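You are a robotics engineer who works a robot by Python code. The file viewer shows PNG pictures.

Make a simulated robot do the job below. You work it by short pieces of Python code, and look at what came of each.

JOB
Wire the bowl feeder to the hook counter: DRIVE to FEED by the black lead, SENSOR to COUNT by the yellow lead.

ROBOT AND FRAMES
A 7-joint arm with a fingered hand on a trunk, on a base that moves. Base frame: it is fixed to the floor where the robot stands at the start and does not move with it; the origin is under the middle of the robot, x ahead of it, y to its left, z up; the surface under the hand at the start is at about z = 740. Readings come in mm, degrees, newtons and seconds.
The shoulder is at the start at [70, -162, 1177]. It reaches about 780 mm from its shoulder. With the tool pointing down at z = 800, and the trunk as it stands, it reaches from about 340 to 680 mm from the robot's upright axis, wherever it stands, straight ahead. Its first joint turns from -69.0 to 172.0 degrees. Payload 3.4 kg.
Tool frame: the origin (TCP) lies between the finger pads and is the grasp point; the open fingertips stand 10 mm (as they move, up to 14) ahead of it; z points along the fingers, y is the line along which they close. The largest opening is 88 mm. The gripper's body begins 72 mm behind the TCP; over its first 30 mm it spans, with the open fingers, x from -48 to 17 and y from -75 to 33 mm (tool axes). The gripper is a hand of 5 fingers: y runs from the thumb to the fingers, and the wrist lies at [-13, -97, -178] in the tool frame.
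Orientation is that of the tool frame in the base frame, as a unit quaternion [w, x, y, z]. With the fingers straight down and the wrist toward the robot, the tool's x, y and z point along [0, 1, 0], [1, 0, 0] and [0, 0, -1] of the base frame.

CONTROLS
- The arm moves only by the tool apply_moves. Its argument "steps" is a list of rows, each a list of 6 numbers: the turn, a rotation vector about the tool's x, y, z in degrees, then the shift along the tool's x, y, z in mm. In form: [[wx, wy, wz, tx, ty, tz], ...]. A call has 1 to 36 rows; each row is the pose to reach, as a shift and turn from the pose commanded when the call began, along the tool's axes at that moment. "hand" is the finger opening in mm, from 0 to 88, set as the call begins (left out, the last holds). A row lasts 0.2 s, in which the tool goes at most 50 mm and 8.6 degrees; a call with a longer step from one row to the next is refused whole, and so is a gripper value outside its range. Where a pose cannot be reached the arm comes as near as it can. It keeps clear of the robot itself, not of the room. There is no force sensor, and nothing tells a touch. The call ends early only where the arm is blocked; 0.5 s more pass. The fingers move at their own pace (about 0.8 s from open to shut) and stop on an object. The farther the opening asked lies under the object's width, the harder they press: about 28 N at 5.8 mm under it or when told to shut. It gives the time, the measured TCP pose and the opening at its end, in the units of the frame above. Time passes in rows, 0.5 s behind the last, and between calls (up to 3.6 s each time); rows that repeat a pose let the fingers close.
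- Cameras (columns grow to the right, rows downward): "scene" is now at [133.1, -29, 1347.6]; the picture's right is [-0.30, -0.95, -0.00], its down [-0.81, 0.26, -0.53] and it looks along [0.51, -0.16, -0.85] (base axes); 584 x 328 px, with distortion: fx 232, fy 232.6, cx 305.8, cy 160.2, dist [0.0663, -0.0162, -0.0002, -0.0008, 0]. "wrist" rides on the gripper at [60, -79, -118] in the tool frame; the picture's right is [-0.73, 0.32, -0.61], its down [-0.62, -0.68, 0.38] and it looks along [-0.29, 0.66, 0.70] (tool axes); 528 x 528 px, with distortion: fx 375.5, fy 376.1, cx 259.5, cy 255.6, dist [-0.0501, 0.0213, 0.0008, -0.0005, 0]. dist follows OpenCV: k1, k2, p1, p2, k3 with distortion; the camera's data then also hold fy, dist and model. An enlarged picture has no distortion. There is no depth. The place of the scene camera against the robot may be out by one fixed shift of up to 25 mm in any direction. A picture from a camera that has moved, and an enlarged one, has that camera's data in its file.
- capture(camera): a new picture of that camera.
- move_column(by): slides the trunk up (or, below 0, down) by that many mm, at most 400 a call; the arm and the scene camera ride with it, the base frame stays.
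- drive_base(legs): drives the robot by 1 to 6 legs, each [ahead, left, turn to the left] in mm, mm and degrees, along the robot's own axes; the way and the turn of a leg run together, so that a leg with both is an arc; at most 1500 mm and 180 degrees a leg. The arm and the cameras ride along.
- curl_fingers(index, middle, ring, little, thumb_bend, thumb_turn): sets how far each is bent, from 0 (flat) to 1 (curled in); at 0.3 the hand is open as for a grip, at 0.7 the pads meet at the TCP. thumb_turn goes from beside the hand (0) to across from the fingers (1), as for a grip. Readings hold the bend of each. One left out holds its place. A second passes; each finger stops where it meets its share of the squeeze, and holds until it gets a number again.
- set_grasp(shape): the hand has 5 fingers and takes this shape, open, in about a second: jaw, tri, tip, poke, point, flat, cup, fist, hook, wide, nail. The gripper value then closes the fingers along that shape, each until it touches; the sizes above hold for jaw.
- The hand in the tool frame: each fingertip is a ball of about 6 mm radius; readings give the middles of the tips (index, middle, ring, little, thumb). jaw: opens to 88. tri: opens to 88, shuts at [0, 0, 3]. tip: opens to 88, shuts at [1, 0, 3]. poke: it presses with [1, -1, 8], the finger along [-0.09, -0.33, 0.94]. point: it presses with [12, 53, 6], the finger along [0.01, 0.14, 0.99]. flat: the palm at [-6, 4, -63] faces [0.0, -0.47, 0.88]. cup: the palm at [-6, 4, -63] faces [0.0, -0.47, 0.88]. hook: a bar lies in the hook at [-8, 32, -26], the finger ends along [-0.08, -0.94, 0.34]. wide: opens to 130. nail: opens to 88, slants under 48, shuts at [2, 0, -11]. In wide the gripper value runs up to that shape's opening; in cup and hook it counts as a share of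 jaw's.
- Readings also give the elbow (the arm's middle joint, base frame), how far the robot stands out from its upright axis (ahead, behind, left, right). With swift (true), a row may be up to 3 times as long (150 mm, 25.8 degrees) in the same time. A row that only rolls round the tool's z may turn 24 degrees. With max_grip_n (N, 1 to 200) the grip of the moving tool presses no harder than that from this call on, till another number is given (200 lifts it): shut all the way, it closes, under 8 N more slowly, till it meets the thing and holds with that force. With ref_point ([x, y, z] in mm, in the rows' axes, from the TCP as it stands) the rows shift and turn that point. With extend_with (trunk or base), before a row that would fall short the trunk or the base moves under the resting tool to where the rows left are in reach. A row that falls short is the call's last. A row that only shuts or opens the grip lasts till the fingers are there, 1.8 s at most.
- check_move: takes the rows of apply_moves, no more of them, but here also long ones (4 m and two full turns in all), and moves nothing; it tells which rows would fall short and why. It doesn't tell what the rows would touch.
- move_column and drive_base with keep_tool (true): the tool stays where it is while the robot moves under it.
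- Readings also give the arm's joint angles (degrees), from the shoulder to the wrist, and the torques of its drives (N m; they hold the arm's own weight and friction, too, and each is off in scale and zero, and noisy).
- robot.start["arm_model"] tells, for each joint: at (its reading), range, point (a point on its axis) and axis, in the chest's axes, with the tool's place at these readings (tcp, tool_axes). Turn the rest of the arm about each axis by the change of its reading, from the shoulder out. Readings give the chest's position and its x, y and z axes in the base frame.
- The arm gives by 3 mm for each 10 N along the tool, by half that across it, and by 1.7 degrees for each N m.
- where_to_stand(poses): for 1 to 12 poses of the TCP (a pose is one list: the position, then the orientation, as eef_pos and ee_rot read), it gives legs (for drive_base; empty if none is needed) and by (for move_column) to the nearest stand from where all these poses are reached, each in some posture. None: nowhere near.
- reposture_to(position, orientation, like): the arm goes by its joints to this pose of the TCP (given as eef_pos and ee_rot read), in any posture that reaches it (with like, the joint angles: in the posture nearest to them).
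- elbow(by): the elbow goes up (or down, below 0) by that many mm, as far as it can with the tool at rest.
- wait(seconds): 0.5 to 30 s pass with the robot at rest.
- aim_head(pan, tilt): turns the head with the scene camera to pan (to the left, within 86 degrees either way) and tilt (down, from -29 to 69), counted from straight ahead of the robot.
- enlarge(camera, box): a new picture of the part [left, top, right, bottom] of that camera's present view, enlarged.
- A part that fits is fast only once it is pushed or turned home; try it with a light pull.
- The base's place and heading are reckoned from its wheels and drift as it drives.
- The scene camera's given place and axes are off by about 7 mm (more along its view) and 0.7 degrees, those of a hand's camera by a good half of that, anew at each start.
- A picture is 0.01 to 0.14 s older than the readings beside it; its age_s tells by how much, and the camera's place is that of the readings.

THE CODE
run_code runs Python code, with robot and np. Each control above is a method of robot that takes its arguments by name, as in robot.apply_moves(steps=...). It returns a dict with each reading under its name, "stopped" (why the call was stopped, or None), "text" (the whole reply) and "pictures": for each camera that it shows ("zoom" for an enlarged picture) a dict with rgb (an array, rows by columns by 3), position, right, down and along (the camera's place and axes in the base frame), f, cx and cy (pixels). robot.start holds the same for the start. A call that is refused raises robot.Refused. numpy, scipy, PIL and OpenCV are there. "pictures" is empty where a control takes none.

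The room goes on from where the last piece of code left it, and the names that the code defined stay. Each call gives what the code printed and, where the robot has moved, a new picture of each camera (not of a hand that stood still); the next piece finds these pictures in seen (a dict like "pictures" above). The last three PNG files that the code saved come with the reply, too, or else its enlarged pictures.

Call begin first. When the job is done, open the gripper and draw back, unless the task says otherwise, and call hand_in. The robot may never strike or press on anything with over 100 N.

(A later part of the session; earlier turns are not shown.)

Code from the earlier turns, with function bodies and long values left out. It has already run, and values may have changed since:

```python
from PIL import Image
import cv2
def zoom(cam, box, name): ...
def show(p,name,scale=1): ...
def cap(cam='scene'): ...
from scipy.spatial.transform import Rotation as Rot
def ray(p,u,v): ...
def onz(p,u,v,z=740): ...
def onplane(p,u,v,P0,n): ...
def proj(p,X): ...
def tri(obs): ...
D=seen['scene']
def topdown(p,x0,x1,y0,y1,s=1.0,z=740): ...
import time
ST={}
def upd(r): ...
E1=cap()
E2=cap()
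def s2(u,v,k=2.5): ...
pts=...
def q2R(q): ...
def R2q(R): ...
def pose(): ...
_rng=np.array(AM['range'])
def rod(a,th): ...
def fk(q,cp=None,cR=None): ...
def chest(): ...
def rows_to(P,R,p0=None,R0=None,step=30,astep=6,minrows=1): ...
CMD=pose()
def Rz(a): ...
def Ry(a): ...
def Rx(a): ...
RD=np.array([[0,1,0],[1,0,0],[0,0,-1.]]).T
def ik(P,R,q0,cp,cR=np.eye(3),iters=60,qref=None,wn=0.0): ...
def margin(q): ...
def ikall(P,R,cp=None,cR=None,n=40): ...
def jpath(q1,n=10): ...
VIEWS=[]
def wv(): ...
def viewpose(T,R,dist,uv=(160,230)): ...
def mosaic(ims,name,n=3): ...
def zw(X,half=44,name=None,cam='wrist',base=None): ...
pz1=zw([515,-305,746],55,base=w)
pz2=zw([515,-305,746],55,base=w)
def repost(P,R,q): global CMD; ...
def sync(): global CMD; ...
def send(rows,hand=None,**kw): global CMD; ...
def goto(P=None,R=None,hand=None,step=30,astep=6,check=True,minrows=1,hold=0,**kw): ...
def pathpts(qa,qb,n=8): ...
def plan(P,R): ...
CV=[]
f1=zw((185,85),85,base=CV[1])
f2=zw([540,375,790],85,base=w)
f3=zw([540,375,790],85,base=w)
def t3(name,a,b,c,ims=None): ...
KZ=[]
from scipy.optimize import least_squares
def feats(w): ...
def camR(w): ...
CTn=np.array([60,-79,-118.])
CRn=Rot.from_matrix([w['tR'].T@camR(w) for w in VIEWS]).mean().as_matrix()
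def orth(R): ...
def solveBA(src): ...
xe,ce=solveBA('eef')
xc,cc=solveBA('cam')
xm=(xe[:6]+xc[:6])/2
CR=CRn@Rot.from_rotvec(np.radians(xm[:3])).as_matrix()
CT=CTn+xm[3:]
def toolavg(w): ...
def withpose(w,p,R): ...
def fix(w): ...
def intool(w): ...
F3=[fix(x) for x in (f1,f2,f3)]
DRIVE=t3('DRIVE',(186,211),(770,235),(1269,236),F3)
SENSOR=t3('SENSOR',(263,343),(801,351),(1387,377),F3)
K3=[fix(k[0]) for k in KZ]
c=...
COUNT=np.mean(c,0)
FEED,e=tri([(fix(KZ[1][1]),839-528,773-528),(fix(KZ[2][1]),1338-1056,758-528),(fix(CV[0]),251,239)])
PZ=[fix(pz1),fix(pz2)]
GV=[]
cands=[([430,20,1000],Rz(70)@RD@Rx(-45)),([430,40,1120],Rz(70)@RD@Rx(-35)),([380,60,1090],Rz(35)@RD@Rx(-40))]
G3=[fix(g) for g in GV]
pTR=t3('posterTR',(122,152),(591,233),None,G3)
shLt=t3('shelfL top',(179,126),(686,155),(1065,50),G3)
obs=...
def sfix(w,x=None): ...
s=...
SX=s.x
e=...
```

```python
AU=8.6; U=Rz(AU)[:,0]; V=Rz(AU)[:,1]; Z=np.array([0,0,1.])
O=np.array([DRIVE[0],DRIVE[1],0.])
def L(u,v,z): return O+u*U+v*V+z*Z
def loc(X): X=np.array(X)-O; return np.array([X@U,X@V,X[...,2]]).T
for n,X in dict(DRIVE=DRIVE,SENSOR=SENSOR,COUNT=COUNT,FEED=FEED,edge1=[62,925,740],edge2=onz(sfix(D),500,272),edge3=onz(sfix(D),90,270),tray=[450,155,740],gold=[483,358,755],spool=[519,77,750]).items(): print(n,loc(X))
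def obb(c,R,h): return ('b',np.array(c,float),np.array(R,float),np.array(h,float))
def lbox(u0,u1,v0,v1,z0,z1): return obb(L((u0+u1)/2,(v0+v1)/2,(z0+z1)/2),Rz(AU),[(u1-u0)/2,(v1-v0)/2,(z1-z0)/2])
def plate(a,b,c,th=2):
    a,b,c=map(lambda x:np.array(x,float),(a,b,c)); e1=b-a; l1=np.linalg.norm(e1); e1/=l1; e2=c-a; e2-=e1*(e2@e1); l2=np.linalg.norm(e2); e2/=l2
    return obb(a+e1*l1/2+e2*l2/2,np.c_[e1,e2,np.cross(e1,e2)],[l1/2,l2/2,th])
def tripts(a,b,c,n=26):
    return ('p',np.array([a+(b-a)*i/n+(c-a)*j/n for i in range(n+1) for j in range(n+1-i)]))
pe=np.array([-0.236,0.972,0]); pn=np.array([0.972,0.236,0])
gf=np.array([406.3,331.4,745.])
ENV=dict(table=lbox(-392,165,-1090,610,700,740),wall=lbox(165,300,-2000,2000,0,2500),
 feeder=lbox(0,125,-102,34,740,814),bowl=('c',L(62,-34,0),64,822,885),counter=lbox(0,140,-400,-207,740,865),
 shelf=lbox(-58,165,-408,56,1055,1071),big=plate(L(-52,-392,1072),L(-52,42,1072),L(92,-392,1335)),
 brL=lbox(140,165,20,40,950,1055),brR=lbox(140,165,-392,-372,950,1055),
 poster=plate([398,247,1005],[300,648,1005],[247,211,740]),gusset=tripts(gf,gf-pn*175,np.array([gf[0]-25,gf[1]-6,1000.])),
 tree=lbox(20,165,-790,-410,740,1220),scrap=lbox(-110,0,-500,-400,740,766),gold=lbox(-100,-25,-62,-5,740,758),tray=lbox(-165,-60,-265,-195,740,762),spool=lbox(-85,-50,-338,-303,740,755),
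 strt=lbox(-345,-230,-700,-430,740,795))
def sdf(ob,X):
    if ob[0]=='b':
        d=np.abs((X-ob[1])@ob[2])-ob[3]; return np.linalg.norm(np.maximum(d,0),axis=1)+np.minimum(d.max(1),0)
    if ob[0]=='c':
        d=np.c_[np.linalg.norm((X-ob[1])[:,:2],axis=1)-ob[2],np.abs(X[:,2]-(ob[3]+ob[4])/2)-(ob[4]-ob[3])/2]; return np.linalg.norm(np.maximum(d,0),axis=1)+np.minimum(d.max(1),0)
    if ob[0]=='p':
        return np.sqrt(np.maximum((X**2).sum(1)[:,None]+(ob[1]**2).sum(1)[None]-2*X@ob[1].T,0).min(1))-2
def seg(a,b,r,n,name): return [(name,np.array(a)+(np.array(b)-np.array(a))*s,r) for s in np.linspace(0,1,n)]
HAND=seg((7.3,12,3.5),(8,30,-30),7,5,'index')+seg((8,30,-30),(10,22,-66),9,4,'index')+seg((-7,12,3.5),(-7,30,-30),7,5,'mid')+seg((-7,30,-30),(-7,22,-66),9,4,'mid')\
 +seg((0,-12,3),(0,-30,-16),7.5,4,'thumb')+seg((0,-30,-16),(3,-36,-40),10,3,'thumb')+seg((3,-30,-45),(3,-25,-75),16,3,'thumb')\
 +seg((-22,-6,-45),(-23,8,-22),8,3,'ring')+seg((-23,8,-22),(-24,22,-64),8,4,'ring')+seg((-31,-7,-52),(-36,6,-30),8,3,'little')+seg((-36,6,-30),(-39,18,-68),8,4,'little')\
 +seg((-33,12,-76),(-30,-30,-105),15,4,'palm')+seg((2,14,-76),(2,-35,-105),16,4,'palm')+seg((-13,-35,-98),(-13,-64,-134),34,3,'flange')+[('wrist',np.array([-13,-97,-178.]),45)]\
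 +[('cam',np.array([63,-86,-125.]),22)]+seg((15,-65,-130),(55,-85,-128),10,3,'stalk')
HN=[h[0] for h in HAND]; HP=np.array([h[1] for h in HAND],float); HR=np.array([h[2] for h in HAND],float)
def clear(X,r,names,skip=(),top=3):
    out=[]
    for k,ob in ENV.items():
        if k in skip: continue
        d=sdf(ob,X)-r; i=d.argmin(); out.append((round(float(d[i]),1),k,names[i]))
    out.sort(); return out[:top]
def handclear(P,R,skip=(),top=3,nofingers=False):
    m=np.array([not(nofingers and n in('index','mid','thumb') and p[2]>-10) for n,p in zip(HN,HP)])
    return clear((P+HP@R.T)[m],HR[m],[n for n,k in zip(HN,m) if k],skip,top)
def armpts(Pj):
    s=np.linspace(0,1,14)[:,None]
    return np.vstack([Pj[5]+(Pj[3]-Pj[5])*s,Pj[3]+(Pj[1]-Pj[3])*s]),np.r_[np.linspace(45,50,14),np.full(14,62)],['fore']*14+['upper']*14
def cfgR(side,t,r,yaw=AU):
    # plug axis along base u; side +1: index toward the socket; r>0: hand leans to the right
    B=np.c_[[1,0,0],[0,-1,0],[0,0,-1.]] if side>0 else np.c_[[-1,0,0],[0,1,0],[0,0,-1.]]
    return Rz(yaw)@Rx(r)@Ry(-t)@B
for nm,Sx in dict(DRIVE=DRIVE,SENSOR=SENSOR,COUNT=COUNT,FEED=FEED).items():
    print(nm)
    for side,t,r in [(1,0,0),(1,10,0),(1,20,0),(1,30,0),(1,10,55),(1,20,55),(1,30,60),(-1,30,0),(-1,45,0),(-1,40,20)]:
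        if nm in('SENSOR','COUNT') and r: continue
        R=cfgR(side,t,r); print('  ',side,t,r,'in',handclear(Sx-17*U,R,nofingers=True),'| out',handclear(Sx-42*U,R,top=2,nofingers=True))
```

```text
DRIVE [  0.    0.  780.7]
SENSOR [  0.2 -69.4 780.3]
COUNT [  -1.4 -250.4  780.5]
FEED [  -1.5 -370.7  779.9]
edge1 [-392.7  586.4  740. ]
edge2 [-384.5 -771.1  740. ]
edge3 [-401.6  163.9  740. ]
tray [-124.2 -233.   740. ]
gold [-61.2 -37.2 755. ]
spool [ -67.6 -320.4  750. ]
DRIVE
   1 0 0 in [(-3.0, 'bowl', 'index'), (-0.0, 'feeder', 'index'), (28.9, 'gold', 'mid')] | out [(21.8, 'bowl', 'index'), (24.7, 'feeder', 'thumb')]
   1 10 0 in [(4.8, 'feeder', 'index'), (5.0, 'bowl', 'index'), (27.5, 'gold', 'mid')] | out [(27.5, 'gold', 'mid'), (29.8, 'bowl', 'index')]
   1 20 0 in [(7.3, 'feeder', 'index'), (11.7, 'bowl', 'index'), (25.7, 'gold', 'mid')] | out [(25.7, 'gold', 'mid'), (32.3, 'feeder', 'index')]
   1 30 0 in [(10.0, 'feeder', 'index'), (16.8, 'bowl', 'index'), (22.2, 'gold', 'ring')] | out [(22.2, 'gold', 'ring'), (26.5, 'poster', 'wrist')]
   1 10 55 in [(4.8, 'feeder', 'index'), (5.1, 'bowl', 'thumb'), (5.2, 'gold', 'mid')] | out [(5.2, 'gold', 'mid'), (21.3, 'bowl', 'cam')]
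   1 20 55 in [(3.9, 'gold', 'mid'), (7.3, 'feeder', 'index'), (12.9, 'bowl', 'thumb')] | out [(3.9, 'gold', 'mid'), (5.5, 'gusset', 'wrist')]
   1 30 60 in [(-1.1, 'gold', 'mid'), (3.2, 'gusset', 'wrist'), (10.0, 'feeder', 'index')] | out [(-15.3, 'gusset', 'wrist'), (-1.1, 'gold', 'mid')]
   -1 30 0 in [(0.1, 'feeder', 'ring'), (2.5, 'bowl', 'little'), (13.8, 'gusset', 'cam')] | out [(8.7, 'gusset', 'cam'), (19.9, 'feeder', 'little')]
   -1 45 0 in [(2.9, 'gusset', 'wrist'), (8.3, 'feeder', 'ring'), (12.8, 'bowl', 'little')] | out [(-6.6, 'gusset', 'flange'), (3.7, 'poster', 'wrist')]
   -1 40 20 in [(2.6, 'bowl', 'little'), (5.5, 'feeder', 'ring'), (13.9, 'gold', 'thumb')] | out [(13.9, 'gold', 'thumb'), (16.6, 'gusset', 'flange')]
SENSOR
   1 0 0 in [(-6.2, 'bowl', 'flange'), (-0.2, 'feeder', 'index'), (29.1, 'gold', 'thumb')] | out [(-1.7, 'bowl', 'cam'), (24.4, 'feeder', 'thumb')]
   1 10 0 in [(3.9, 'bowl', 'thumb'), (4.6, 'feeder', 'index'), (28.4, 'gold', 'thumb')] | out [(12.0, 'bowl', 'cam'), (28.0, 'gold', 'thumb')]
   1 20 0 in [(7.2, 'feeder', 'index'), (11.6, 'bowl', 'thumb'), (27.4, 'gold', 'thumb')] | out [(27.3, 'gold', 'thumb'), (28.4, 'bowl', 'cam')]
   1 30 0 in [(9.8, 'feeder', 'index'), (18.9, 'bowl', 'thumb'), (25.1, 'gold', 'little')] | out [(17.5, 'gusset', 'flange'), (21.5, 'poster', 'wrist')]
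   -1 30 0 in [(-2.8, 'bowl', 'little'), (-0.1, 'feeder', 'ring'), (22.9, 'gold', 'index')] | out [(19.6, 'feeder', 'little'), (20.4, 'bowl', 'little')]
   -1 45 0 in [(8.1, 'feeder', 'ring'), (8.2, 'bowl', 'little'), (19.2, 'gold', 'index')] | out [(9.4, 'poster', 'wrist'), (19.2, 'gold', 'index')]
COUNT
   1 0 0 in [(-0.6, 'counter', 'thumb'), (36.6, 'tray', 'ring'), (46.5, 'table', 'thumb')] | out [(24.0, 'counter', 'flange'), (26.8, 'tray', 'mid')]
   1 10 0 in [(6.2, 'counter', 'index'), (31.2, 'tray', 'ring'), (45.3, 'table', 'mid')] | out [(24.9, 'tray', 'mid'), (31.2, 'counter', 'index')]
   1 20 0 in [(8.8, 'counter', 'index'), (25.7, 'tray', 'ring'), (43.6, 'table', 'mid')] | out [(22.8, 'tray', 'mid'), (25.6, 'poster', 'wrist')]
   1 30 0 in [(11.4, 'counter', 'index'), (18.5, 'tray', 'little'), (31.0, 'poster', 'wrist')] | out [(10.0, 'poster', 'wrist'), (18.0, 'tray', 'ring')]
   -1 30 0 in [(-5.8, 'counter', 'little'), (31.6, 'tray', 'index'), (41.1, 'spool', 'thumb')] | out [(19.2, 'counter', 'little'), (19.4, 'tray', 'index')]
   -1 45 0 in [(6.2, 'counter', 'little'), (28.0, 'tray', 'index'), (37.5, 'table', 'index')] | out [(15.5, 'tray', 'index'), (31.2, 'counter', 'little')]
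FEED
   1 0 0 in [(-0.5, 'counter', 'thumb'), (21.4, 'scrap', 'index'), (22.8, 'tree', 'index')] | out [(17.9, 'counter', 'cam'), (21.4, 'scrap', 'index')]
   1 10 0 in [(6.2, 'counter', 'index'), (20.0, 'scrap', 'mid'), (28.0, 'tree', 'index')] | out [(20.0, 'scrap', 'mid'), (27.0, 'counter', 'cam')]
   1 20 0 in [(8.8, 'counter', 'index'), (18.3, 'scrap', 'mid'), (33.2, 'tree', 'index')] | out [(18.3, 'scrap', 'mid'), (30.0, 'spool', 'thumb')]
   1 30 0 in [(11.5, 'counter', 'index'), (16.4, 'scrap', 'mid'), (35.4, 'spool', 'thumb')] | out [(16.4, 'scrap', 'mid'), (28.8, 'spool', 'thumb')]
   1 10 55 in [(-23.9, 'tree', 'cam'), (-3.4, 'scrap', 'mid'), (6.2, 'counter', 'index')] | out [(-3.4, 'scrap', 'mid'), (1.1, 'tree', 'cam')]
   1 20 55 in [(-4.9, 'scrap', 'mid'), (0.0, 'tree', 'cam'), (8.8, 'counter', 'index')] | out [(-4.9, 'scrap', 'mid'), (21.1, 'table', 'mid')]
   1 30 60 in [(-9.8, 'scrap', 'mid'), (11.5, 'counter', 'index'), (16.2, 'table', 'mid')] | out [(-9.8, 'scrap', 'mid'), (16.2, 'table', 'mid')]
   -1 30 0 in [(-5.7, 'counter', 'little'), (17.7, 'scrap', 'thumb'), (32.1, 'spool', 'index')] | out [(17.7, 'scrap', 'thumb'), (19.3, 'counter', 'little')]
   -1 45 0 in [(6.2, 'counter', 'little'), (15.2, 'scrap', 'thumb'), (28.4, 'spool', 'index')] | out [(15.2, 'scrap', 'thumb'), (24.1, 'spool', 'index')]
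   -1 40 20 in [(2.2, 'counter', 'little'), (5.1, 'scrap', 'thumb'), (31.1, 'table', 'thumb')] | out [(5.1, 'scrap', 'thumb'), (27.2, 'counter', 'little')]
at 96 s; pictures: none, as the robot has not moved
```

```python
ARMSKIP=('table','wall','scrap','gold','tray','spool','strt','brL','brR','feeder')
def armd(Pj):
    X,r,n=armpts(Pj); return np.array([(sdf(ob,X)-r).min() for k,ob in ENV.items() if k not in ARMSKIP])
def selfd(Pj,cp,cR):
    X,r,n=armpts(Pj); Y=(X[:20]-cp)@cR
    d1=np.linalg.norm(np.c_[Y[:,0],Y[:,1],np.maximum(Y[:,2]+20,0)],axis=1)-135-r[:20]
    d2=np.linalg.norm(Y-[70,0,170],axis=1)-110-r[:20]
    return min(d1.min(),d2.min())
def standsearch(poses,n=12,want=25,wm=22,umax=-600,hrange=(-60,70),seed=0,x0s=None,hpref=None):
    rs=np.random.RandomState(seed); out=[]; m=len(poses)
    def unpack(x): return L(x[0]*100,x[1]*100,x[3]*100),Rz(AU+x[2]*30),x[4:].reshape(m,7)*30
    def res(x):
        cp,cR,qs=unpack(x); r=[]
        for (P,R),q in zip(poses,qs):
            p,Rt,Pj,_,_=fk(q,cp,cR)
            r+=[(p-P)/1.0,np.degrees(Rot.from_matrix(Rt@R.T).as_rotvec())*3,np.maximum(want-armd(Pj),0)/4,np.maximum(wm-np.minimum(q-_rng[:,0],_rng[:,1]-q),0)/4,[max(20-selfd(Pj,cp,cR),0)/4,max(35-q[3],0)/4]]
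        r+=[np.diff(qs,axis=0).ravel()/30,[x[2]*0.3 if hpref is None else (x[2]-hpref/30)*2,(x[0]+6.2)*0.2]]
        return np.concatenate(r)
    lo=np.r_[-10,-9,hrange[0]/30,9.5,np.tile(_rng[:,0],m)/30]; hi=np.r_[umax/100,7,hrange[1]/30,14.4,np.tile(_rng[:,1],m)/30]
    v0=loc(poses[0][0])[1]
    for k in range(n if x0s is None else len(x0s)):
        if x0s is None:
            x=np.r_[umax/100-rs.uniform(0.1,0.6),np.clip((v0+rs.uniform(-200,400))/100,-8.9,6.9),rs.uniform(*hrange)/30,rs.uniform(11,14),np.tile(rs.uniform(_rng[:,0]*.7,_rng[:,1]*.7)/30,m)]
            cp,cR,qs=unpack(x); q,e=ik(*poses[0],qs[0],cp,cR); x[4:]=np.tile(q,m)/30
        else: x=x0s[k]
        s=least_squares(res,np.clip(x,lo+1e-4,hi-1e-4),bounds=(lo,hi),max_nfev=40)
        out.append((s.cost,s.x))
    out.sort(key=lambda o:o[0])
    for c,x in out[:4]:
        cp,cR,qs=unpack(x); Pj=fk(qs[0],cp,cR)[2]
        print(round(c,1),'base',loc(cp),'head',round(x[2]*30),'q',qs[0],'mg',round(min(map(margin,qs))),clear(*armpts(Pj),skip=ARMSKIP,top=2),'elb',loc(Pj[3]))
    return out
t0=time.time(); RES={}
for nm,Sx,t,r in [('SENSOR',SENSOR,12,0),('COUNT',COUNT,12,0),('FEED',FEED,12,0),('DRIVE',DRIVE,12,45)]:
    print(nm,t,r); RES[nm]=standsearch([(Sx-28*U,cfgR(1,t,r))],n=12)
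print(time.time()-t0)
```

```text
SENSOR 12 0
0.1 base [-600.   355.8 1019.3] head 48 q [ -44.   125.   -75.2   86.5   28.2    5.8 -137.7] mg 22 [(25.0, 'poster', 'fore'), (25.1, 'shelf', 'fore')] elb [-159.7  205.4 1126.2]
0.5 base [-605.5  357.4 1048.3] head 41 q [127.4  52.  120.5  84.7 142.2  -5.4 108.6] mg 22 [(22.0, 'shelf', 'fore'), (23.3, 'poster', 'fore')] elb [-169.   184.2 1141.2]
0.8 base [-600.   212.6 1094.3] head 31 q [  97.9    8.5  128.5   98.8   79.4   11.4 -151.3] mg 18 [(22.1, 'poster', 'fore'), (27.9, 'shelf', 'fore')] elb [-164.5  210.1 1118.8]
0.9 base [-600.   373.8 1062.2] head 44 q [-44.  119.2 -64.3  81.1 115.   -7.3 129.8] mg 22 [(20.8, 'shelf', 'fore'), (22.8, 'poster', 'fore')] elb [-171.4  175.8 1146.7]
COUNT 12 0
1.0 base [-637.9 -246.6 1308.3] head 51 q [  57.7   41.4 -125.2   46.2  -98.6   62.3  -11.4] mg 19 [(21.9, 'poster', 'fore'), (22.7, 'shelf', 'fore')] elb [-198.6 -253.7 1163.3]
5.6 base [-600.  -470.5 1227.8] head 57 q [ 69.   -1.3 126.9  32.   27.3  67.5 -38.5] mg 13 [(16.2, 'poster', 'fore'), (46.4, 'shelf', 'fore')] elb [-259.6 -272.6 1101.3]
6.3 base [-669.  -141.9  992. ] head 52 q [-27.7 125.8 -21.   96.   93.8 -66.4 158. ] mg 14 [(16.7, 'poster', 'fore'), (36.6, 'shelf', 'fore')] elb [-235.1 -262.5 1133.2]
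6.4 base [-600.  -489.6 1237.9] head 65 q [  65.9    5.2  122.2   31.4 -143.8  -68.   139.8] mg 13 [(15.5, 'poster', 'fore'), (47.1, 'shelf', 'fore')] elb [-262.2 -271.  1099.4]
FEED 12 0
0.0 base [-605.3   -0.  1238.5] head -4 q [ 44.    0.2  29.   36.3 -56.4 -57.9  87.5] mg 23 [(52.2, 'poster', 'fore'), (59.5, 'shelf', 'fore')] elb [-314.7 -193.7 1034.1]
0.0 base [-630.1  -68.8 1244.6] head 6 q [  68.2   27.3 -124.3   42.4   65.3  -59.   142.2] mg 22 [(45.3, 'shelf', 'fore'), (61.4, 'big', 'fore')] elb [-272.7 -311.4 1124.2]
0.0 base [-620.8   40.5 1167.4] head -8 q [  76.6   22.  -125.    36.5   70.4  -57.   123. ] mg 22 [(54.5, 'shelf', 'fore'), (71.8, 'counter', 'fore')] elb [-305.1 -258.5 1083.5]
0.0 base [-600.    45.5 1220.6] head 8 q [  70.6   46.  -123.3   52.7 -119.9   53.1  -41.6] mg 24 [(44.2, 'shelf', 'fore'), (60.2, 'big', 'fore')] elb [-271.4 -279.4 1129.6]
DRIVE 12 45
4.9 base [-638.5   70.2 1116.1] head 55 q [ 95.1  31.6 123.2  95.7 -77.7 -58.5  19.8] mg 23 [(15.6, 'shelf', 'fore'), (17.0, 'poster', 'fore')] elb [-174.8  137.5 1123.2]
5.7 base [-607.3  308.6 1057.7] head 38 q [ -43.9  124.1  -57.4   79.1   43.8   40.3 -150.3] mg 22 [(15.2, 'shelf', 'fore'), (15.8, 'poster', 'fore')] elb [-195.3   87.7 1158.5]
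7.3 base [-607.   205.9 1246.5] head 28 q [  69.    16.1  127.6   68.5  113.6   58.1 -156.2] mg 16 [(13.9, 'poster', 'fore'), (17.3, 'shelf', 'fore')] elb [-186.   128.5 1126.3]
9.4 base [-600.   191.5 1331.7] head 50 q [  11.    69.1  -87.6   48.5   -4.4   18.1 -119. ] mg 46 [(11.5, 'shelf', 'fore'), (17.5, 'gusset', 'fore')] elb [-201.9  -15.5 1198.5]
44.36686301231384
at 96 s; pictures: none, as the robot has not moved
```

```python
def posts(P,R,cp,cR,n=30,top=4):
    sol=ikall(P,R,cp,cR,n=n); out=[]
    for q in sol:
        # slide along the self-motion to the best margin
        best=q
        for k in range(6):
            q2,e=ik(P,R,best,cp,cR,qref=_rng.mean(1)+0*best,wn=0.03,iters=30)
            if e<2e-3 and margin(q2)>margin(best): best=q2
            else: break
        if all(np.abs(best-o).max()>25 for o in out): out.append(best)
    out.sort(key=lambda q:-margin(q))
    for q in out[:top]:
        Pj=fk(q,cp,cR)[2]; print('   ',q,'mg',round(margin(q)),'self',round(selfd(Pj,cp,cR)),clear(*armpts(Pj),skip=(),top=1),'elb',Pj[3])
    return out
PK=np.array([517,-291,750.])
for bv,hd in [(0,0),(100,0),(200,8)]:
  for cz in (1200,1280):
    cp=np.array([-0.15*bv,bv,cz]); print(bv,hd,cz,'pick'); posts(PK,cfgR(1,12,0,19),cp,Rz(hd),n=16,top=3)
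    print(' FEED'); posts(FEED-25*U,cfgR(1,12,0),cp,Rz(hd),n=16,top=3)
```

```text
0 0 1200 pick
    [  76.2   37.9 -130.1   82.9 -140.2   62.5  -25. ] mg 17 self 148 [(87.3, 'strt', 'fore')] elb [ 315.2 -332.1 1121.4]
    [ 17.7  -6.4  20.   82.9 -35.6 -66.7  59.4] mg 14 self 6 [(73.7, 'strt', 'fore')] elb [ 188.9 -135.2  914.8]
    [  16.2   -1.4   13.2   82.9  148.4   70.1 -115.2] mg 11 self 14 [(71.9, 'strt', 'fore')] elb [ 182.7 -158.8  911.3]
 FEED
0 0 1280 pick
    [ 17.7   1.6   9.9  62.3 -34.2 -55.7  78.3] mg 25 self 24 [(87.3, 'strt', 'fore')] elb [ 190.2 -173.6  994.7]
    [  57.6   32.3 -115.4   62.3   32.4  -56.8  149.1] mg 23 self 127 [(87.3, 'strt', 'fore')] elb [ 295.5 -303.  1123.1]
    [  62.    30.1 -125.6   62.3 -143.    53.9  -25.9] mg 21 self 128 [(87.3, 'strt', 'fore')] elb [ 308.2 -294.6 1134.9]
 FEED
100 0 1200 pick
    [ 57.3  50.  -96.   70.3  31.7 -57.2 127.8] mg 24 self 149 [(87.3, 'strt', 'fore')] elb [ 238.7 -278.  1079.3]
    [ 26.3   1.3  33.5  70.3 -30.3 -58.3  47.7] mg 23 self 44 [(82.8, 'strt', 'fore')] elb [212.7 -82.7 934.2]
    [  69.7   47.4 -119.1   70.3 -141.4   51.4  -42.2] mg 23 self 153 [(87.3, 'strt', 'fore')] elb [ 263.4 -270.  1108.9]
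 FEED
    [  73.7   -1.5 -123.9   47.7 -114.3   77.   -28.7] mg 4 self 89 [(45.1, 'shelf', 'fore')] elb [ 346.3  -27.5 1098.7]
    [ 37.8 -22.5   3.6  47.7 -58.1 -80.4 102.2] mg 1 self 14 [(60.3, 'shelf', 'fore')] elb [252.9  56.7 991.6]
    [ 37.8 -22.5   3.7  47.7 121.8  80.4 -77.8] mg 0 self 14 [(60.3, 'shelf', 'fore')] elb [252.8  56.9 991.6]
100 0 1280 pick
    [ 25.8  13.   12.2  45.2 -25.3 -45.6  73.4] mg 35 self 67 [(87.3, 'strt', 'fore')] elb [ 210.3 -135.3 1022.8]
    [  58.4   34.4 -122.8   45.2 -137.3   37.9  -40.4] mg 24 self 130 [(87.3, 'strt', 'fore')] elb [ 275.5 -214.3 1126.9]
    [ 57.9  -1.2 121.   45.3 -86.1  -7.8  20.9] mg 22 self 86 [(87.3, 'strt', 'fore')] elb [ 309.   -77.6 1103.2]
 FEED
200 8 1200 pick
    [ 53.1  58.9 -95.8  50.5  45.3 -36.8 113.9] mg 44 self 154 [(87.3, 'strt', 'fore')] elb [ 240.  -175.5 1088.1]
    [ 59.5  14.3 109.2  50.5 -57.5 -26.6  -2. ] mg 37 self 117 [(87.3, 'strt', 'fore')] elb [ 320.5  -15.5 1043.7]
    [ 45.8  13.2  80.6  50.5 -42.5 -38.7  16.7] mg 36 self 101 [(87.3, 'strt', 'fore')] elb [287.  -15.5 998.4]
 FEED
    [ 34.9 -15.3  26.7  64.6 -60.3 -72.2  82. ] mg 8 self 25 [(55.5, 'poster', 'fore')] elb [243.1 146.7 967.4]
    [  73.5   25.9 -116.3   64.7   54.8  -75.9  151.4] mg 5 self 133 [(43.4, 'shelf', 'fore')] elb [ 347.9  -21.1 1106.5]
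    [  71.8   26.6 -112.6   64.7 -127.7   77.5  -29.8] mg 3 self 133 [(45.0, 'shelf', 'fore')] elb [ 344.9  -24.4 1100.3]
200 8 1280 pick
 FEED
    [  61.9   15.3 -117.4   39.4 -124.2   63.9  -33.7] mg 17 self 105 [(41.8, 'shelf', 'fore')] elb [ 329.4   31.8 1125.4]
    [ 36.8  -7.4  20.3  39.4 -58.4 -63.  101.6] mg 16 self 45 [(57.4, 'shelf', 'fore')] elb [ 261.   109.5 1049.9]
    [  58.7   16.5 -106.4   39.5   47.   -67.   143.6] mg 14 self 104 [(44.5, 'shelf', 'fore')] elb [ 323.1   26.2 1115.8]
at 96 s; pictures: none, as the robot has not moved
```

```python
goto([400,-200,1020],Rz(10)@RD@Rx(-10)); print(ST['joint angles'],ST['elbow'])
upd(robot.move_column(by=-60)); sync()
RP=cfgR(1,12,0,19); P=np.array([480,-300,880.])
q,e=ik(P,RP,[62,30,-120,70,32,-60,149],*chest()); print(q,e); jpath(q,5)
```

```text
[13.2, 67.7, -46.4, 134.5, 11.6, -56.9, 62.5] [119.3, -443.2, 1218.6]
[  75.3   50.  -120.2   99.7   33.8  -74.1  151.5] 5.662957983141237e-07
0.0 tcp [ 398.3 -199.3  958.9] elbow [ 121.3 -439.8 1160.8] wrist [ 276.3 -232.3 1117.7]
0.2 tcp [ 401.9 -189.2  921.4] elbow [ 151.3 -428.9 1153.5] wrist [ 298.9 -220.2 1093.4]
0.4 tcp [ 409.5 -188.2  891.2] elbow [ 184.6 -417.4 1155.2] wrist [ 321.7 -209.1 1072.9]
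0.6 tcp [ 423.9 -203.8  870.2] elbow [ 218.5 -405.6 1166.9] wrist [ 345.5 -203.6 1057.4]
0.8 tcp [ 447.4 -240.9  863.6] elbow [ 250.3 -393.8 1188.7] wrist [ 371.9 -207.7 1049. ]
1.0 tcp [ 480. -300.  880.] elbow [ 277.3 -382.4 1220. ] wrist [ 401.9 -224.4 1051.3]
at 99 s; pictures: scene, wrist
```

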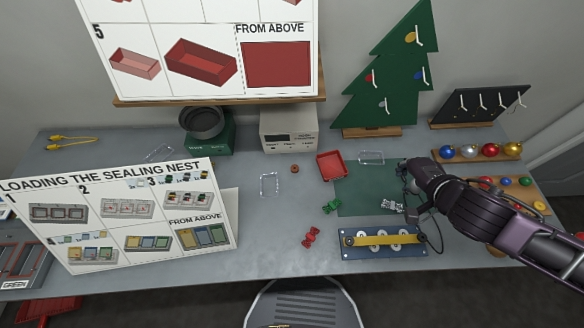

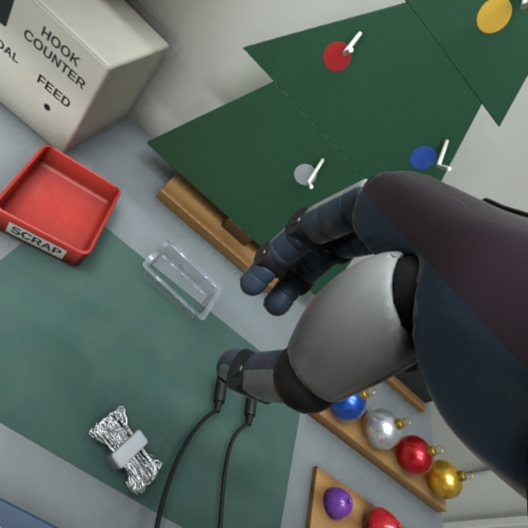

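```python
goto([400,-250,960],RD)
r=upd(robot.drive_base(legs=[[0,0,8.6],[0,200,0]],keep_tool=True)); sync()
print(r['text'])
P=np.array([480,-300,880.])
q,e=ik(P,RP,[62,50,-100,70,45,-50,120],*chest()); print(q,e); jpath(q,5)
```

```text
time: 106.2
eef_pos: [397.1, -249.9, 957.3]
ee_rot: [-0.001, 0.707, 0.707, 0.004]
gripper_width: 24.7
shape: tri
bend: [0.59, 0.59, 0.95, 0.96, 0.59, 1.0]
fingertips: [[6.9, 18.1, 2.7], [-8.6, 17.5, 3.1], [-20.8, -6.2, -47.4], [-30.1, -6.5, -51.8], [0.1, -19.5, 1.7]]
joint angles: [-6.8, 103.3, -44.9, 97.4, 25.6, -3.0, 80.7]
joint torques: [4.47, 12.88, 6.2, -2.06, 0.0, 0.18, -0.15]
elbow: [134.0, -248.8, 1338.8]
trunk travel left (down, up): [-775.0, 165.0]
robot x, y, heading: [-35.1, 200.7, 8.5]
stands out: [407.0, 261.0, 261.0, 563.0]
chest position: [-30.2, 196.9, 1288.9]
chest axes: [[0.9892, 0.1467, 0.0001], [-0.1467, 0.9892, 0.0023], [0.0003, -0.0023, 1.0]]
head pan, tilt: [5.1, 60.0]
[  59.9   72.5 -102.4   71.5   40.   -42.5  121.8] 9.222441501275349e-06
0.0 tcp [ 397.6 -248.3  958.1] elbow [ 132.9 -248.6 1337.6] wrist [ 299.8 -261.7 1135.3]
0.2 tcp [ 396.  -284.1  933.4] elbow [ 121.5 -254.6 1305.3] wrist [ 294.7 -274.7 1109.1]
0.4 tcp [ 400.2 -300.9  904.6] elbow [ 124.7 -253.9 1272.5] wrist [ 302.8 -274.  1080.6]
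0.6 tcp [ 415.2 -304.1  880.4] elbow [ 141.7 -247.1 1244.9] wrist [ 324.8 -262.7 1057.3]
0.8 tcp [ 442.3 -301.4  869.8] elbow [ 169.4 -235.  1227.3] wrist [ 359.  -244.8 1045.9]
1.0 tcp [ 480. -300.  880.] elbow [ 203.7 -218.8 1223.5] wrist [ 401.9 -224.4 1051.3]
at 106 s; pictures: scene, wrist
```

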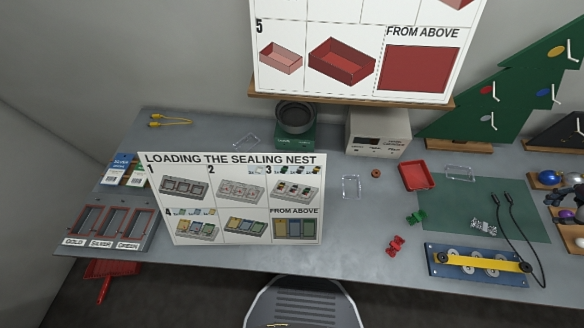

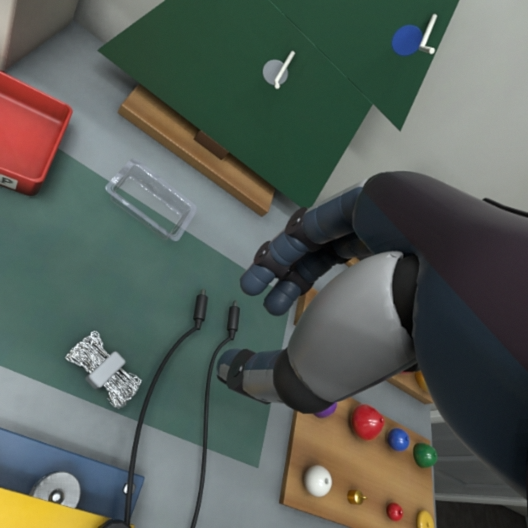

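```python
w0=wv(); b0=zw((215,312),44,base=w0)
P=np.array([490,-295,920.]); q,e=ik(P,RP,[62,60,-100,70,45,-50,120],*chest())
repost(P,RP,q); print(ST['joint angles'])
upd(robot.move_column(by=-65)); sync(); print(ST['eef_pos'])
upd(robot.aim_head(pan=-50,tilt=48))
goto([495,-255,835],RP); upd(robot.wait(seconds=0.5)); w1=wv(); b1=zw([518,-290,746],50,base=fix(w1))
goto([495,-310,800],RP); upd(robot.wait(seconds=0.5)); w2=wv(); b2=zw([518,-290,746],60,base=fix(w2))
mosaic([b0,b1,b2],'a'); print(ST['joint angles'])
```

```text
[58.6, 75.7, -92.0, 77.1, 41.3, -50.0, 114.9]
[491.2, -295.2, 854.1]
[54.9, 68.2, -96.3, 62.5, 42.8, -39.7, 116.6]
at 115 s; pictures: scene, wrist, a.png
```

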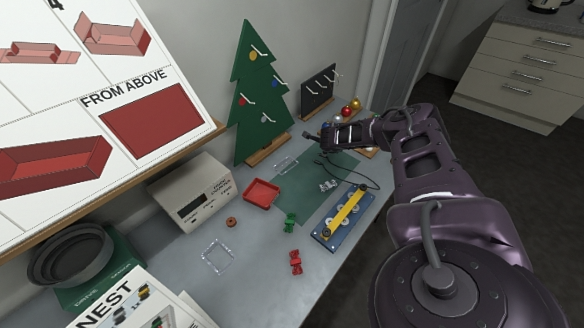

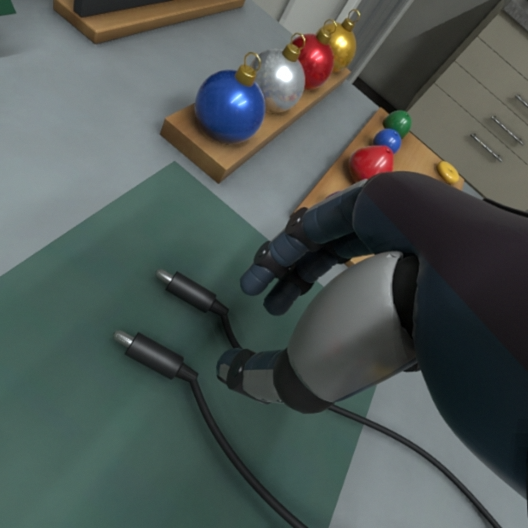

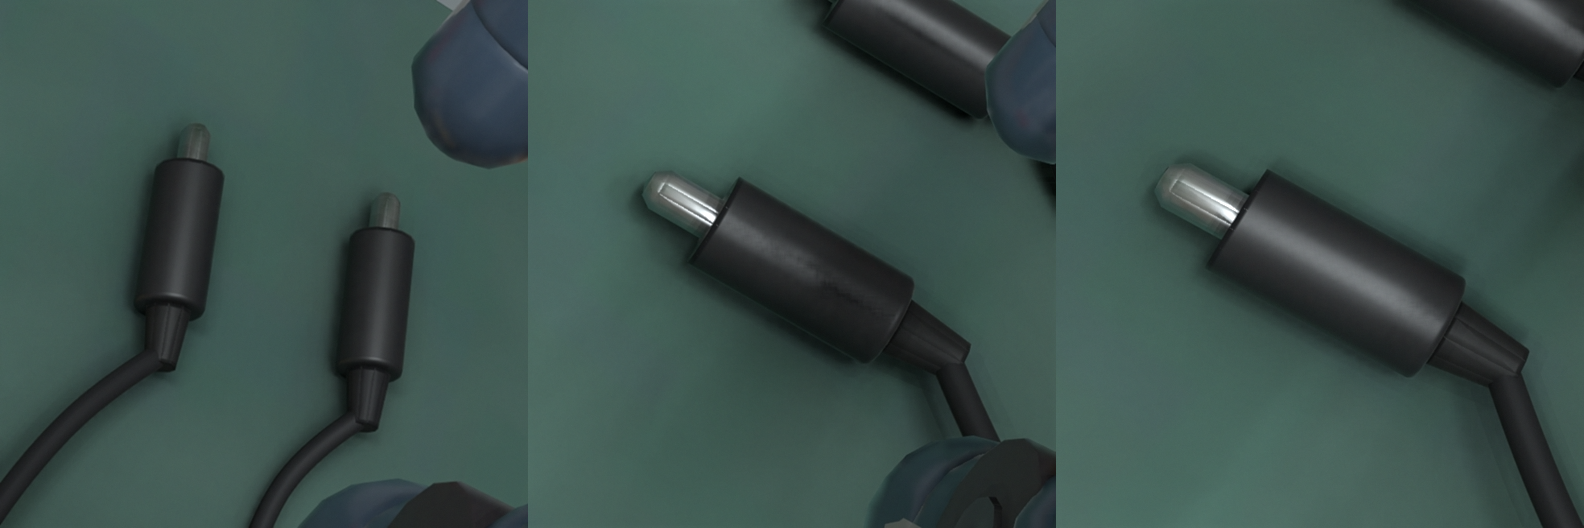

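```python
B3=[fix(b) for b in (b0,b1,b2)]
tip=t3('tip',(196,124),(645,182),(1156,175),B3)
sh=t3('shoulder',(190,168),(715,219),(1239,218),B3)
re=t3('bodyrear',(169,306),(891,319),(1440,327),B3)
end=t3('end',(163,365),(960,358),(1516,367),B3)
ax=(tip-end)/np.linalg.norm(tip-end); print(ax.round(3).tolist(),np.degrees(np.arctan2(ax[1],ax[0])),(tip-sh)@ax,(sh-re)@ax,(re-end)@ax)
for im,wd in ((B3[1],np.hypot(740-689,177-261)),(B3[2],np.hypot(1269-1208,169-267))):
    print('dia',wd/im['f']*((sh-im['position'])@im['along']))
print('plug2',tri([(B3[0],386,193),(fix(w2),157,272)]),tri([(B3[0],368,426),(fix(w2),225,312)]))
```

```text
tip [ 537.5 -283.2  745.6] [0.4 0.2 0.2]
shoulder [ 527.9 -285.7  747.8] [0.3 0.4 0.4]
bodyrear [ 504.1 -294.7  746.8] [0.3 0.5 0.5]
end [ 494.7 -298.7  746.1] [0.6 0.4 0.5]
[0.94, 0.341, -0.011] 19.92204622816899 9.897607873325398 25.475495138793992 10.172237829873644
dia 12.097275727836582
dia 12.756758459230529
plug2 (array([ 549.5, -321.3,  748.2]), array([0.2, 0.2])) (array([ 508.9, -338. ,  745.6]), array([0.8, 0.8]))
at 115 s; pictures: none, as the robot has not moved
```

```python
def resid():
    w=wv(); p,R=toolavg(w); print('meas-cmd',(p-CMD[0]).round(2).tolist(),np.degrees(Rot.from_matrix(R@CMD[1].T).as_rotvec()).round(2).tolist(),'w',ST['gripper_width']); return w
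yawp=19.9; a=Rz(yawp)[:,0]
mid=(tip+sh+re+end)/4; shp=mid+a*((sh-mid)@a)
G=shp-16.5*a; G[2]=750.8; RG=cfgR(1,10,0,yawp); print(G)
goto(G+[0,0,30],RG,hand=21); upd(robot.wait(seconds=0.5)); resid()
goto(G+[0,0,8],RG,step=8); upd(robot.wait(seconds=0.5)); w=resid()
z=zw((225,320),80,base=w); sz=zw(G,27,cam='scene',base=sfix(cap()))
print(ST['fingertips']); show(z,'a'); show(sz,'b')
```

```text
[ 512.6 -291.8  750.8]
meas-cmd [1.31, -1.05, 0.3] [0.22, -0.24, -0.22] w 21.0
meas-cmd [0.4, -0.3, 0.91] [0.27, -0.19, -0.22] w 21.0
[[6.7, 15.3, 3.1], [-7.4, 15.2, 2.8], [-20.8, -6.2, -47.4], [-31.3, -6.8, -52.6], [0.4, -16.9, 3.1]]
at 118 s; pictures: scene, wrist, a.png, b.png
```

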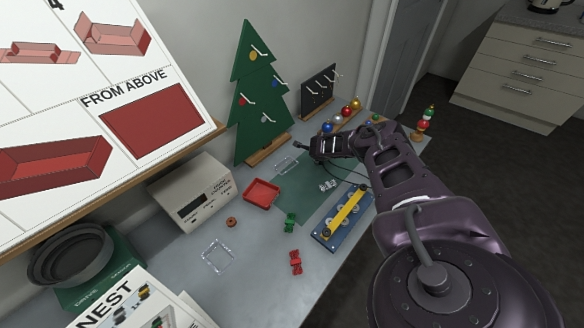

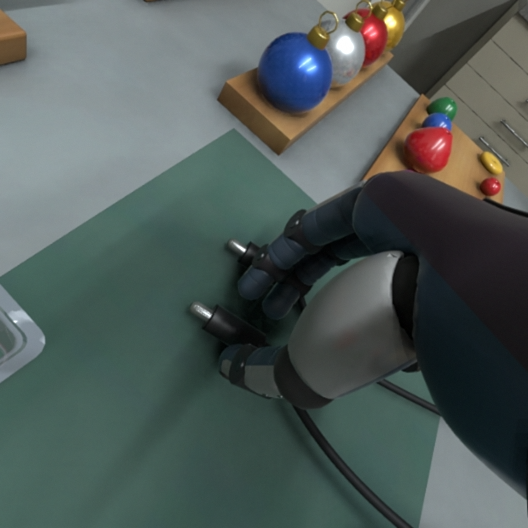

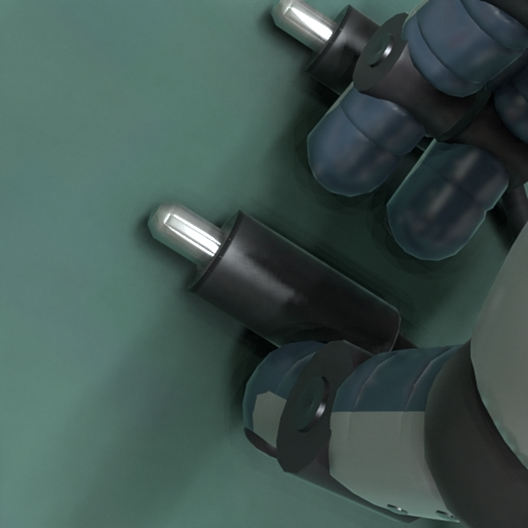

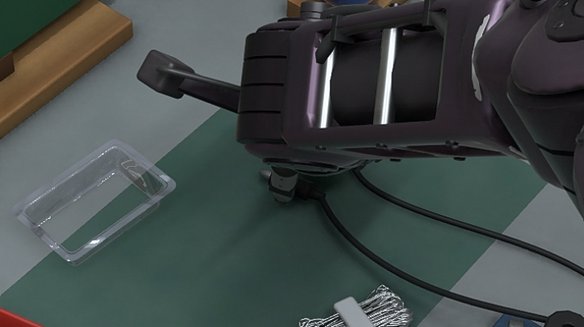

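```python
def draw(im,pts,name,r=None,col=(255,0,0)):
    img=im['rgb'].copy()
    for i,X in enumerate(pts):
        uv=proj(im,X)[0]; d=(np.array(X)-im['position'])@im['along']
        rr=3 if r is None or r[i]==0 else r[i]*im['f']/d
        cv2.circle(img,(int(round(uv[0]*8)),int(round(uv[1]*8))),int(rr*8),col,1,cv2.LINE_AA,3)
    if name: Image.fromarray(img).save(name+'.png')
    return img
zt=intool(z); pt_,Rt_=toolavg(w)
ft=np.array(ST['fingertips'])
draw(zt,[ft[0],ft[1],ft[4],Rt_.T@(tip-pt_),Rt_.T@(shp-pt_)],'a',[6,6,6,0,0])
zf=fix(z); X=onz(zf,215,250,746.3); print('shoulder now',X,shp,Rt_.T@(X-pt_))
```

```text
shoulder now [ 528.  -286.6  746.3] [ 528.1 -286.2  746.6] [13.4 -0.1 16.1]
at 118 s; pictures: a.png
```

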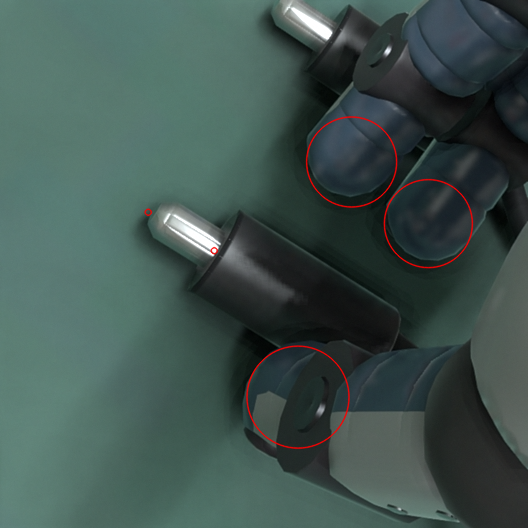

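```python
goto(G+[-0.6,0.3,-0.7],RG,step=4); resid(); print(ST['fingertips'])
send([[0]*6]*6,hand=0,max_grip_n=18); w=resid(); print(ST['fingertips']); z1=zw((225,320),80,base=w)
goto(G+[0,0,25],RG,step=5); w=resid(); print(ST['fingertips']); z2=zw((225,320),80,base=w)
mosaic([z1,z2],'a',2)
```

```text
meas-cmd [1.43, 0.29, 0.96] [0.26, -0.31, -0.15] w 21.0
[[6.7, 15.3, 3.1], [-7.4, 15.2, 2.8], [-20.8, -6.2, -47.4], [-31.3, -6.8, -52.6], [0.4, -16.9, 3.1]]
meas-cmd [-0.32, 0.62, 1.33] [0.24, -0.25, -0.2] w 6.8
[[8.5, 9.2, 2.5], [-7.7, 10.3, 2.3], [-20.6, -6.5, -51.8], [-30.3, -5.7, -57.1], [0.4, -9.4, 1.8]]
meas-cmd [-1.63, -1.54, -0.28] [0.19, -0.23, -0.2] w 6.7
[[8.5, 9.2, 2.5], [-7.7, 10.3, 2.3], [-20.4, -4.5, -54.9], [-30.8, -4.6, -58.8], [0.4, -9.4, 1.8]]
at 122 s; pictures: scene, wrist, a.png
```

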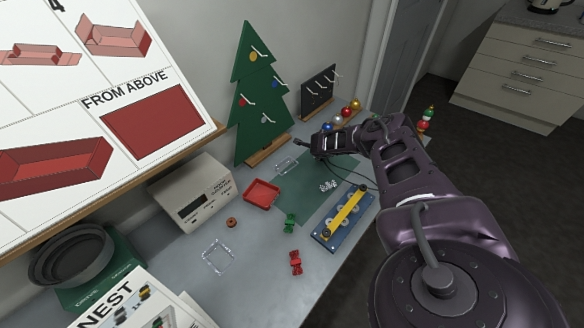

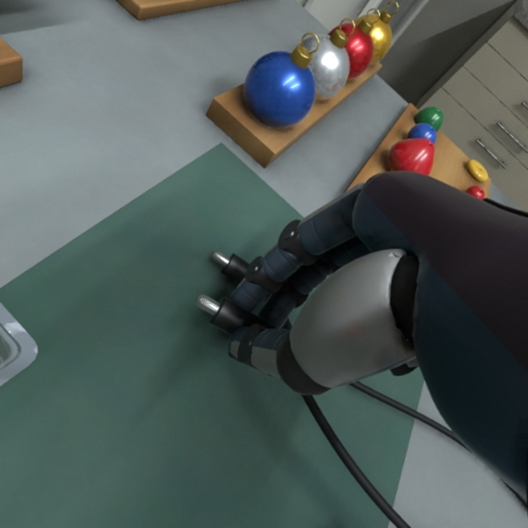

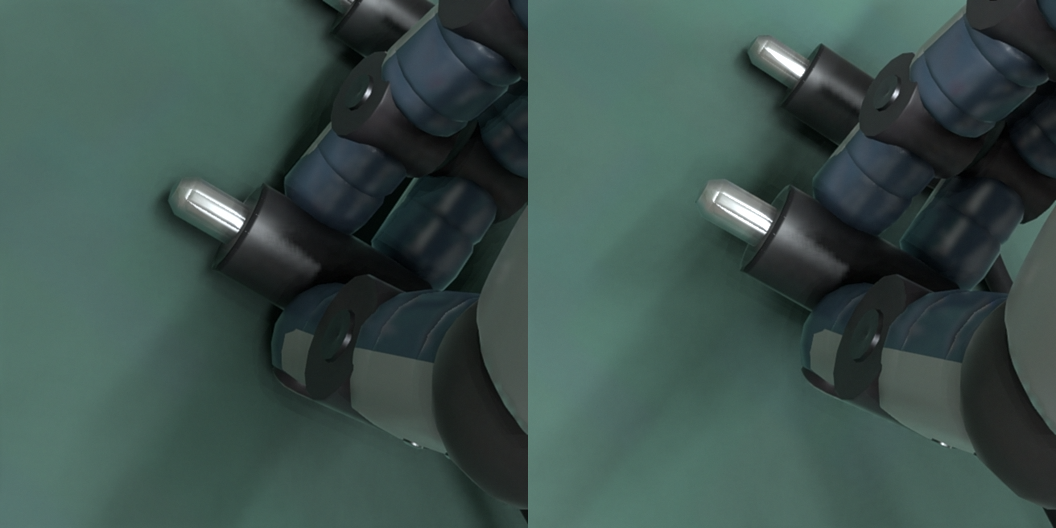

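```python
goto(G+[-0.6,0.3,-0.7],RG,step=5)
send([[0]*6]*4,hand=16); print(ST['fingertips'])
goto(G+[-0.6,0.3,-3.0]-0.7*a,RG,step=1.5); w=resid(); print(ST['fingertips'])
send([[0]*6]*6,hand=0,max_grip_n=18); w=resid(); print(ST['fingertips']); z1=zw((225,320),80,base=w)
goto(G+[0,0,25],RG,step=5); w=resid(); print(ST['fingertips']); z2=zw((225,320),80,base=w)
upd(robot.wait(seconds=6)); z3=zw((225,320),80,base=w); print(ST['fingertips'])
mosaic([z1,z2,z3],'a',3)
```

```text
[[7.1, 13.9, 3.2], [-7.7, 13.3, 2.7], [-20.5, -5.6, -46.6], [-31.1, -7.0, -53.4], [-0.6, -13.5, 2.3]]
meas-cmd [-0.13, -0.32, 2.97] [0.13, -0.3, -0.23] w 17.0
[[7.1, 13.9, 3.2], [-7.7, 13.3, 2.7], [-20.5, -5.6, -46.6], [-31.4, -7.0, -51.8], [-0.6, -13.5, 2.3]]
lag [-1.   1.   3.9] 0.4 None
meas-cmd [-1.01, 0.15, 3.47] [0.18, -0.36, -0.24] w 6.3
[[8.0, 8.1, 3.0], [-8.4, 8.5, 2.8], [-21.5, -5.9, -52.0], [-29.8, -6.8, -56.5], [-0.1, -10.2, 2.1]]
meas-cmd [-1.84, -0.11, -0.25] [0.22, -0.23, -0.21] w 6.3
[[5.2, 8.7, 3.8], [-8.4, 8.5, 2.8], [-21.0, -3.6, -55.6], [-31.5, -3.3, -58.9], [-0.3, -9.3, 1.6]]
[[6.7, 7.1, 3.0], [-5.2, 10.4, 2.9], [-21.0, -3.6, -55.6], [-31.5, -3.3, -58.9], [-1.5, -10.5, 1.6]]
at 135 s; pictures: scene, wrist, a.png
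```

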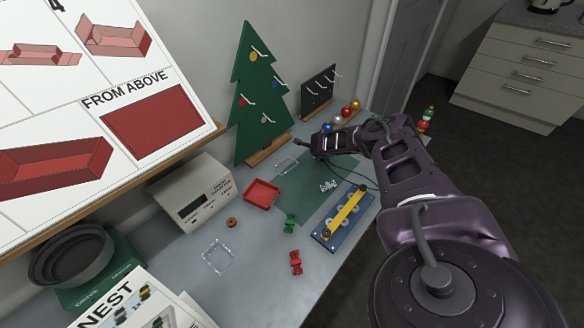

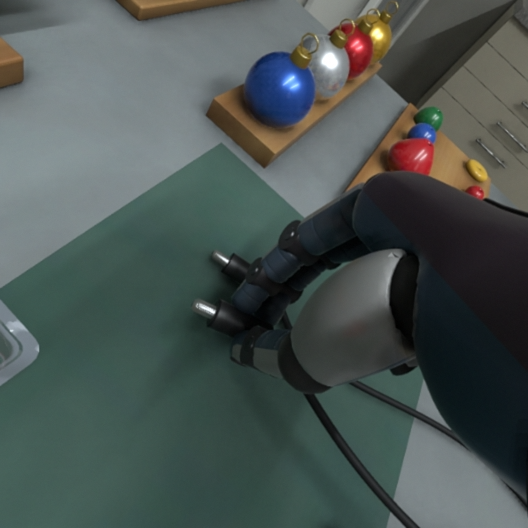

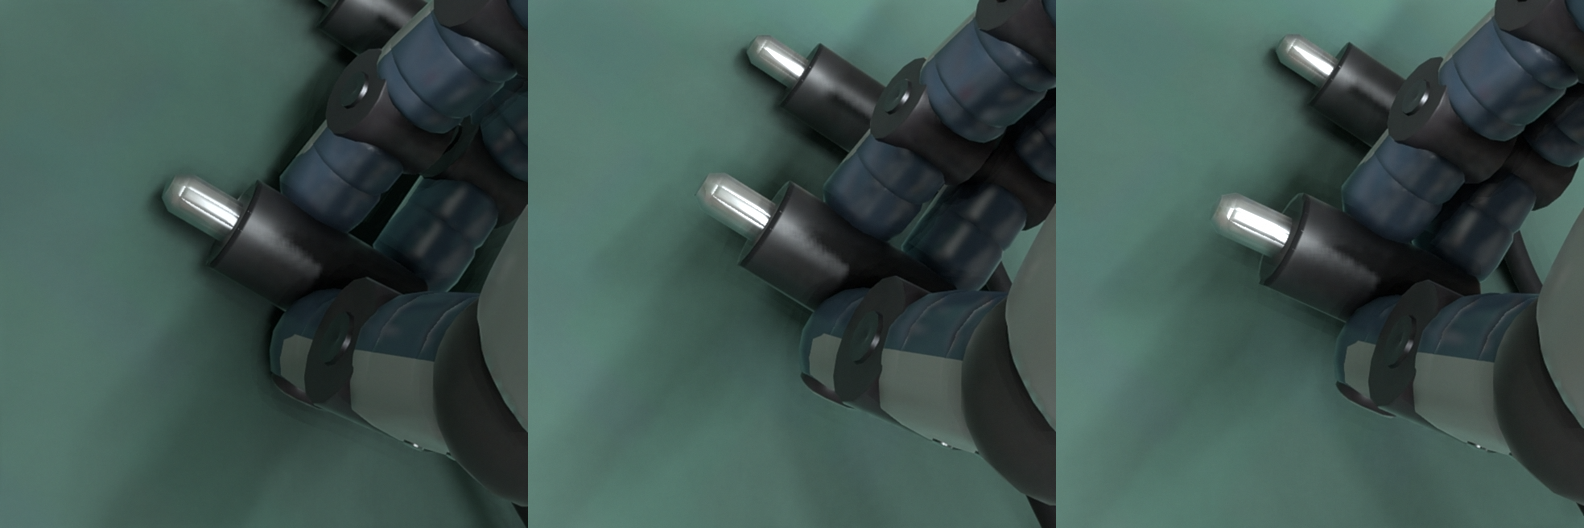

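```python
goto(G+[0,0,1.5],RG,step=5); w=resid(); z1=zw((225,320),80,base=w); print(ST['fingertips'])
send([[0]*6]*4,hand=20,max_grip_n=200); print(ST['fingertips'])
goto(G+[0,0,30],RG,step=10); w=resid(); z2=zw((205,350),80,base=w)
mosaic([z1,z2],'a',2)
```

```text
meas-cmd [-1.43, 0.48, -0.97] [0.26, -0.14, -0.2] w 6.1
[[7.2, 9.2, 3.2], [-5.9, 10.7, 3.9], [-21.0, -3.6, -55.6], [-31.5, -3.3, -58.9], [-0.2, -10.3, 2.4]]
[[7.7, 15.8, 3.0], [-7.8, 15.6, 2.0], [-21.3, -6.1, -46.9], [-29.6, -5.8, -53.3], [-0.1, -17.2, 2.4]]
lag [-2.2  0.2  2.2] 0.4 None
meas-cmd [-2.31, 0.55, 2.15] [0.22, -0.24, -0.25] w 20.8
at 140 s; pictures: scene, wrist, a.png
```

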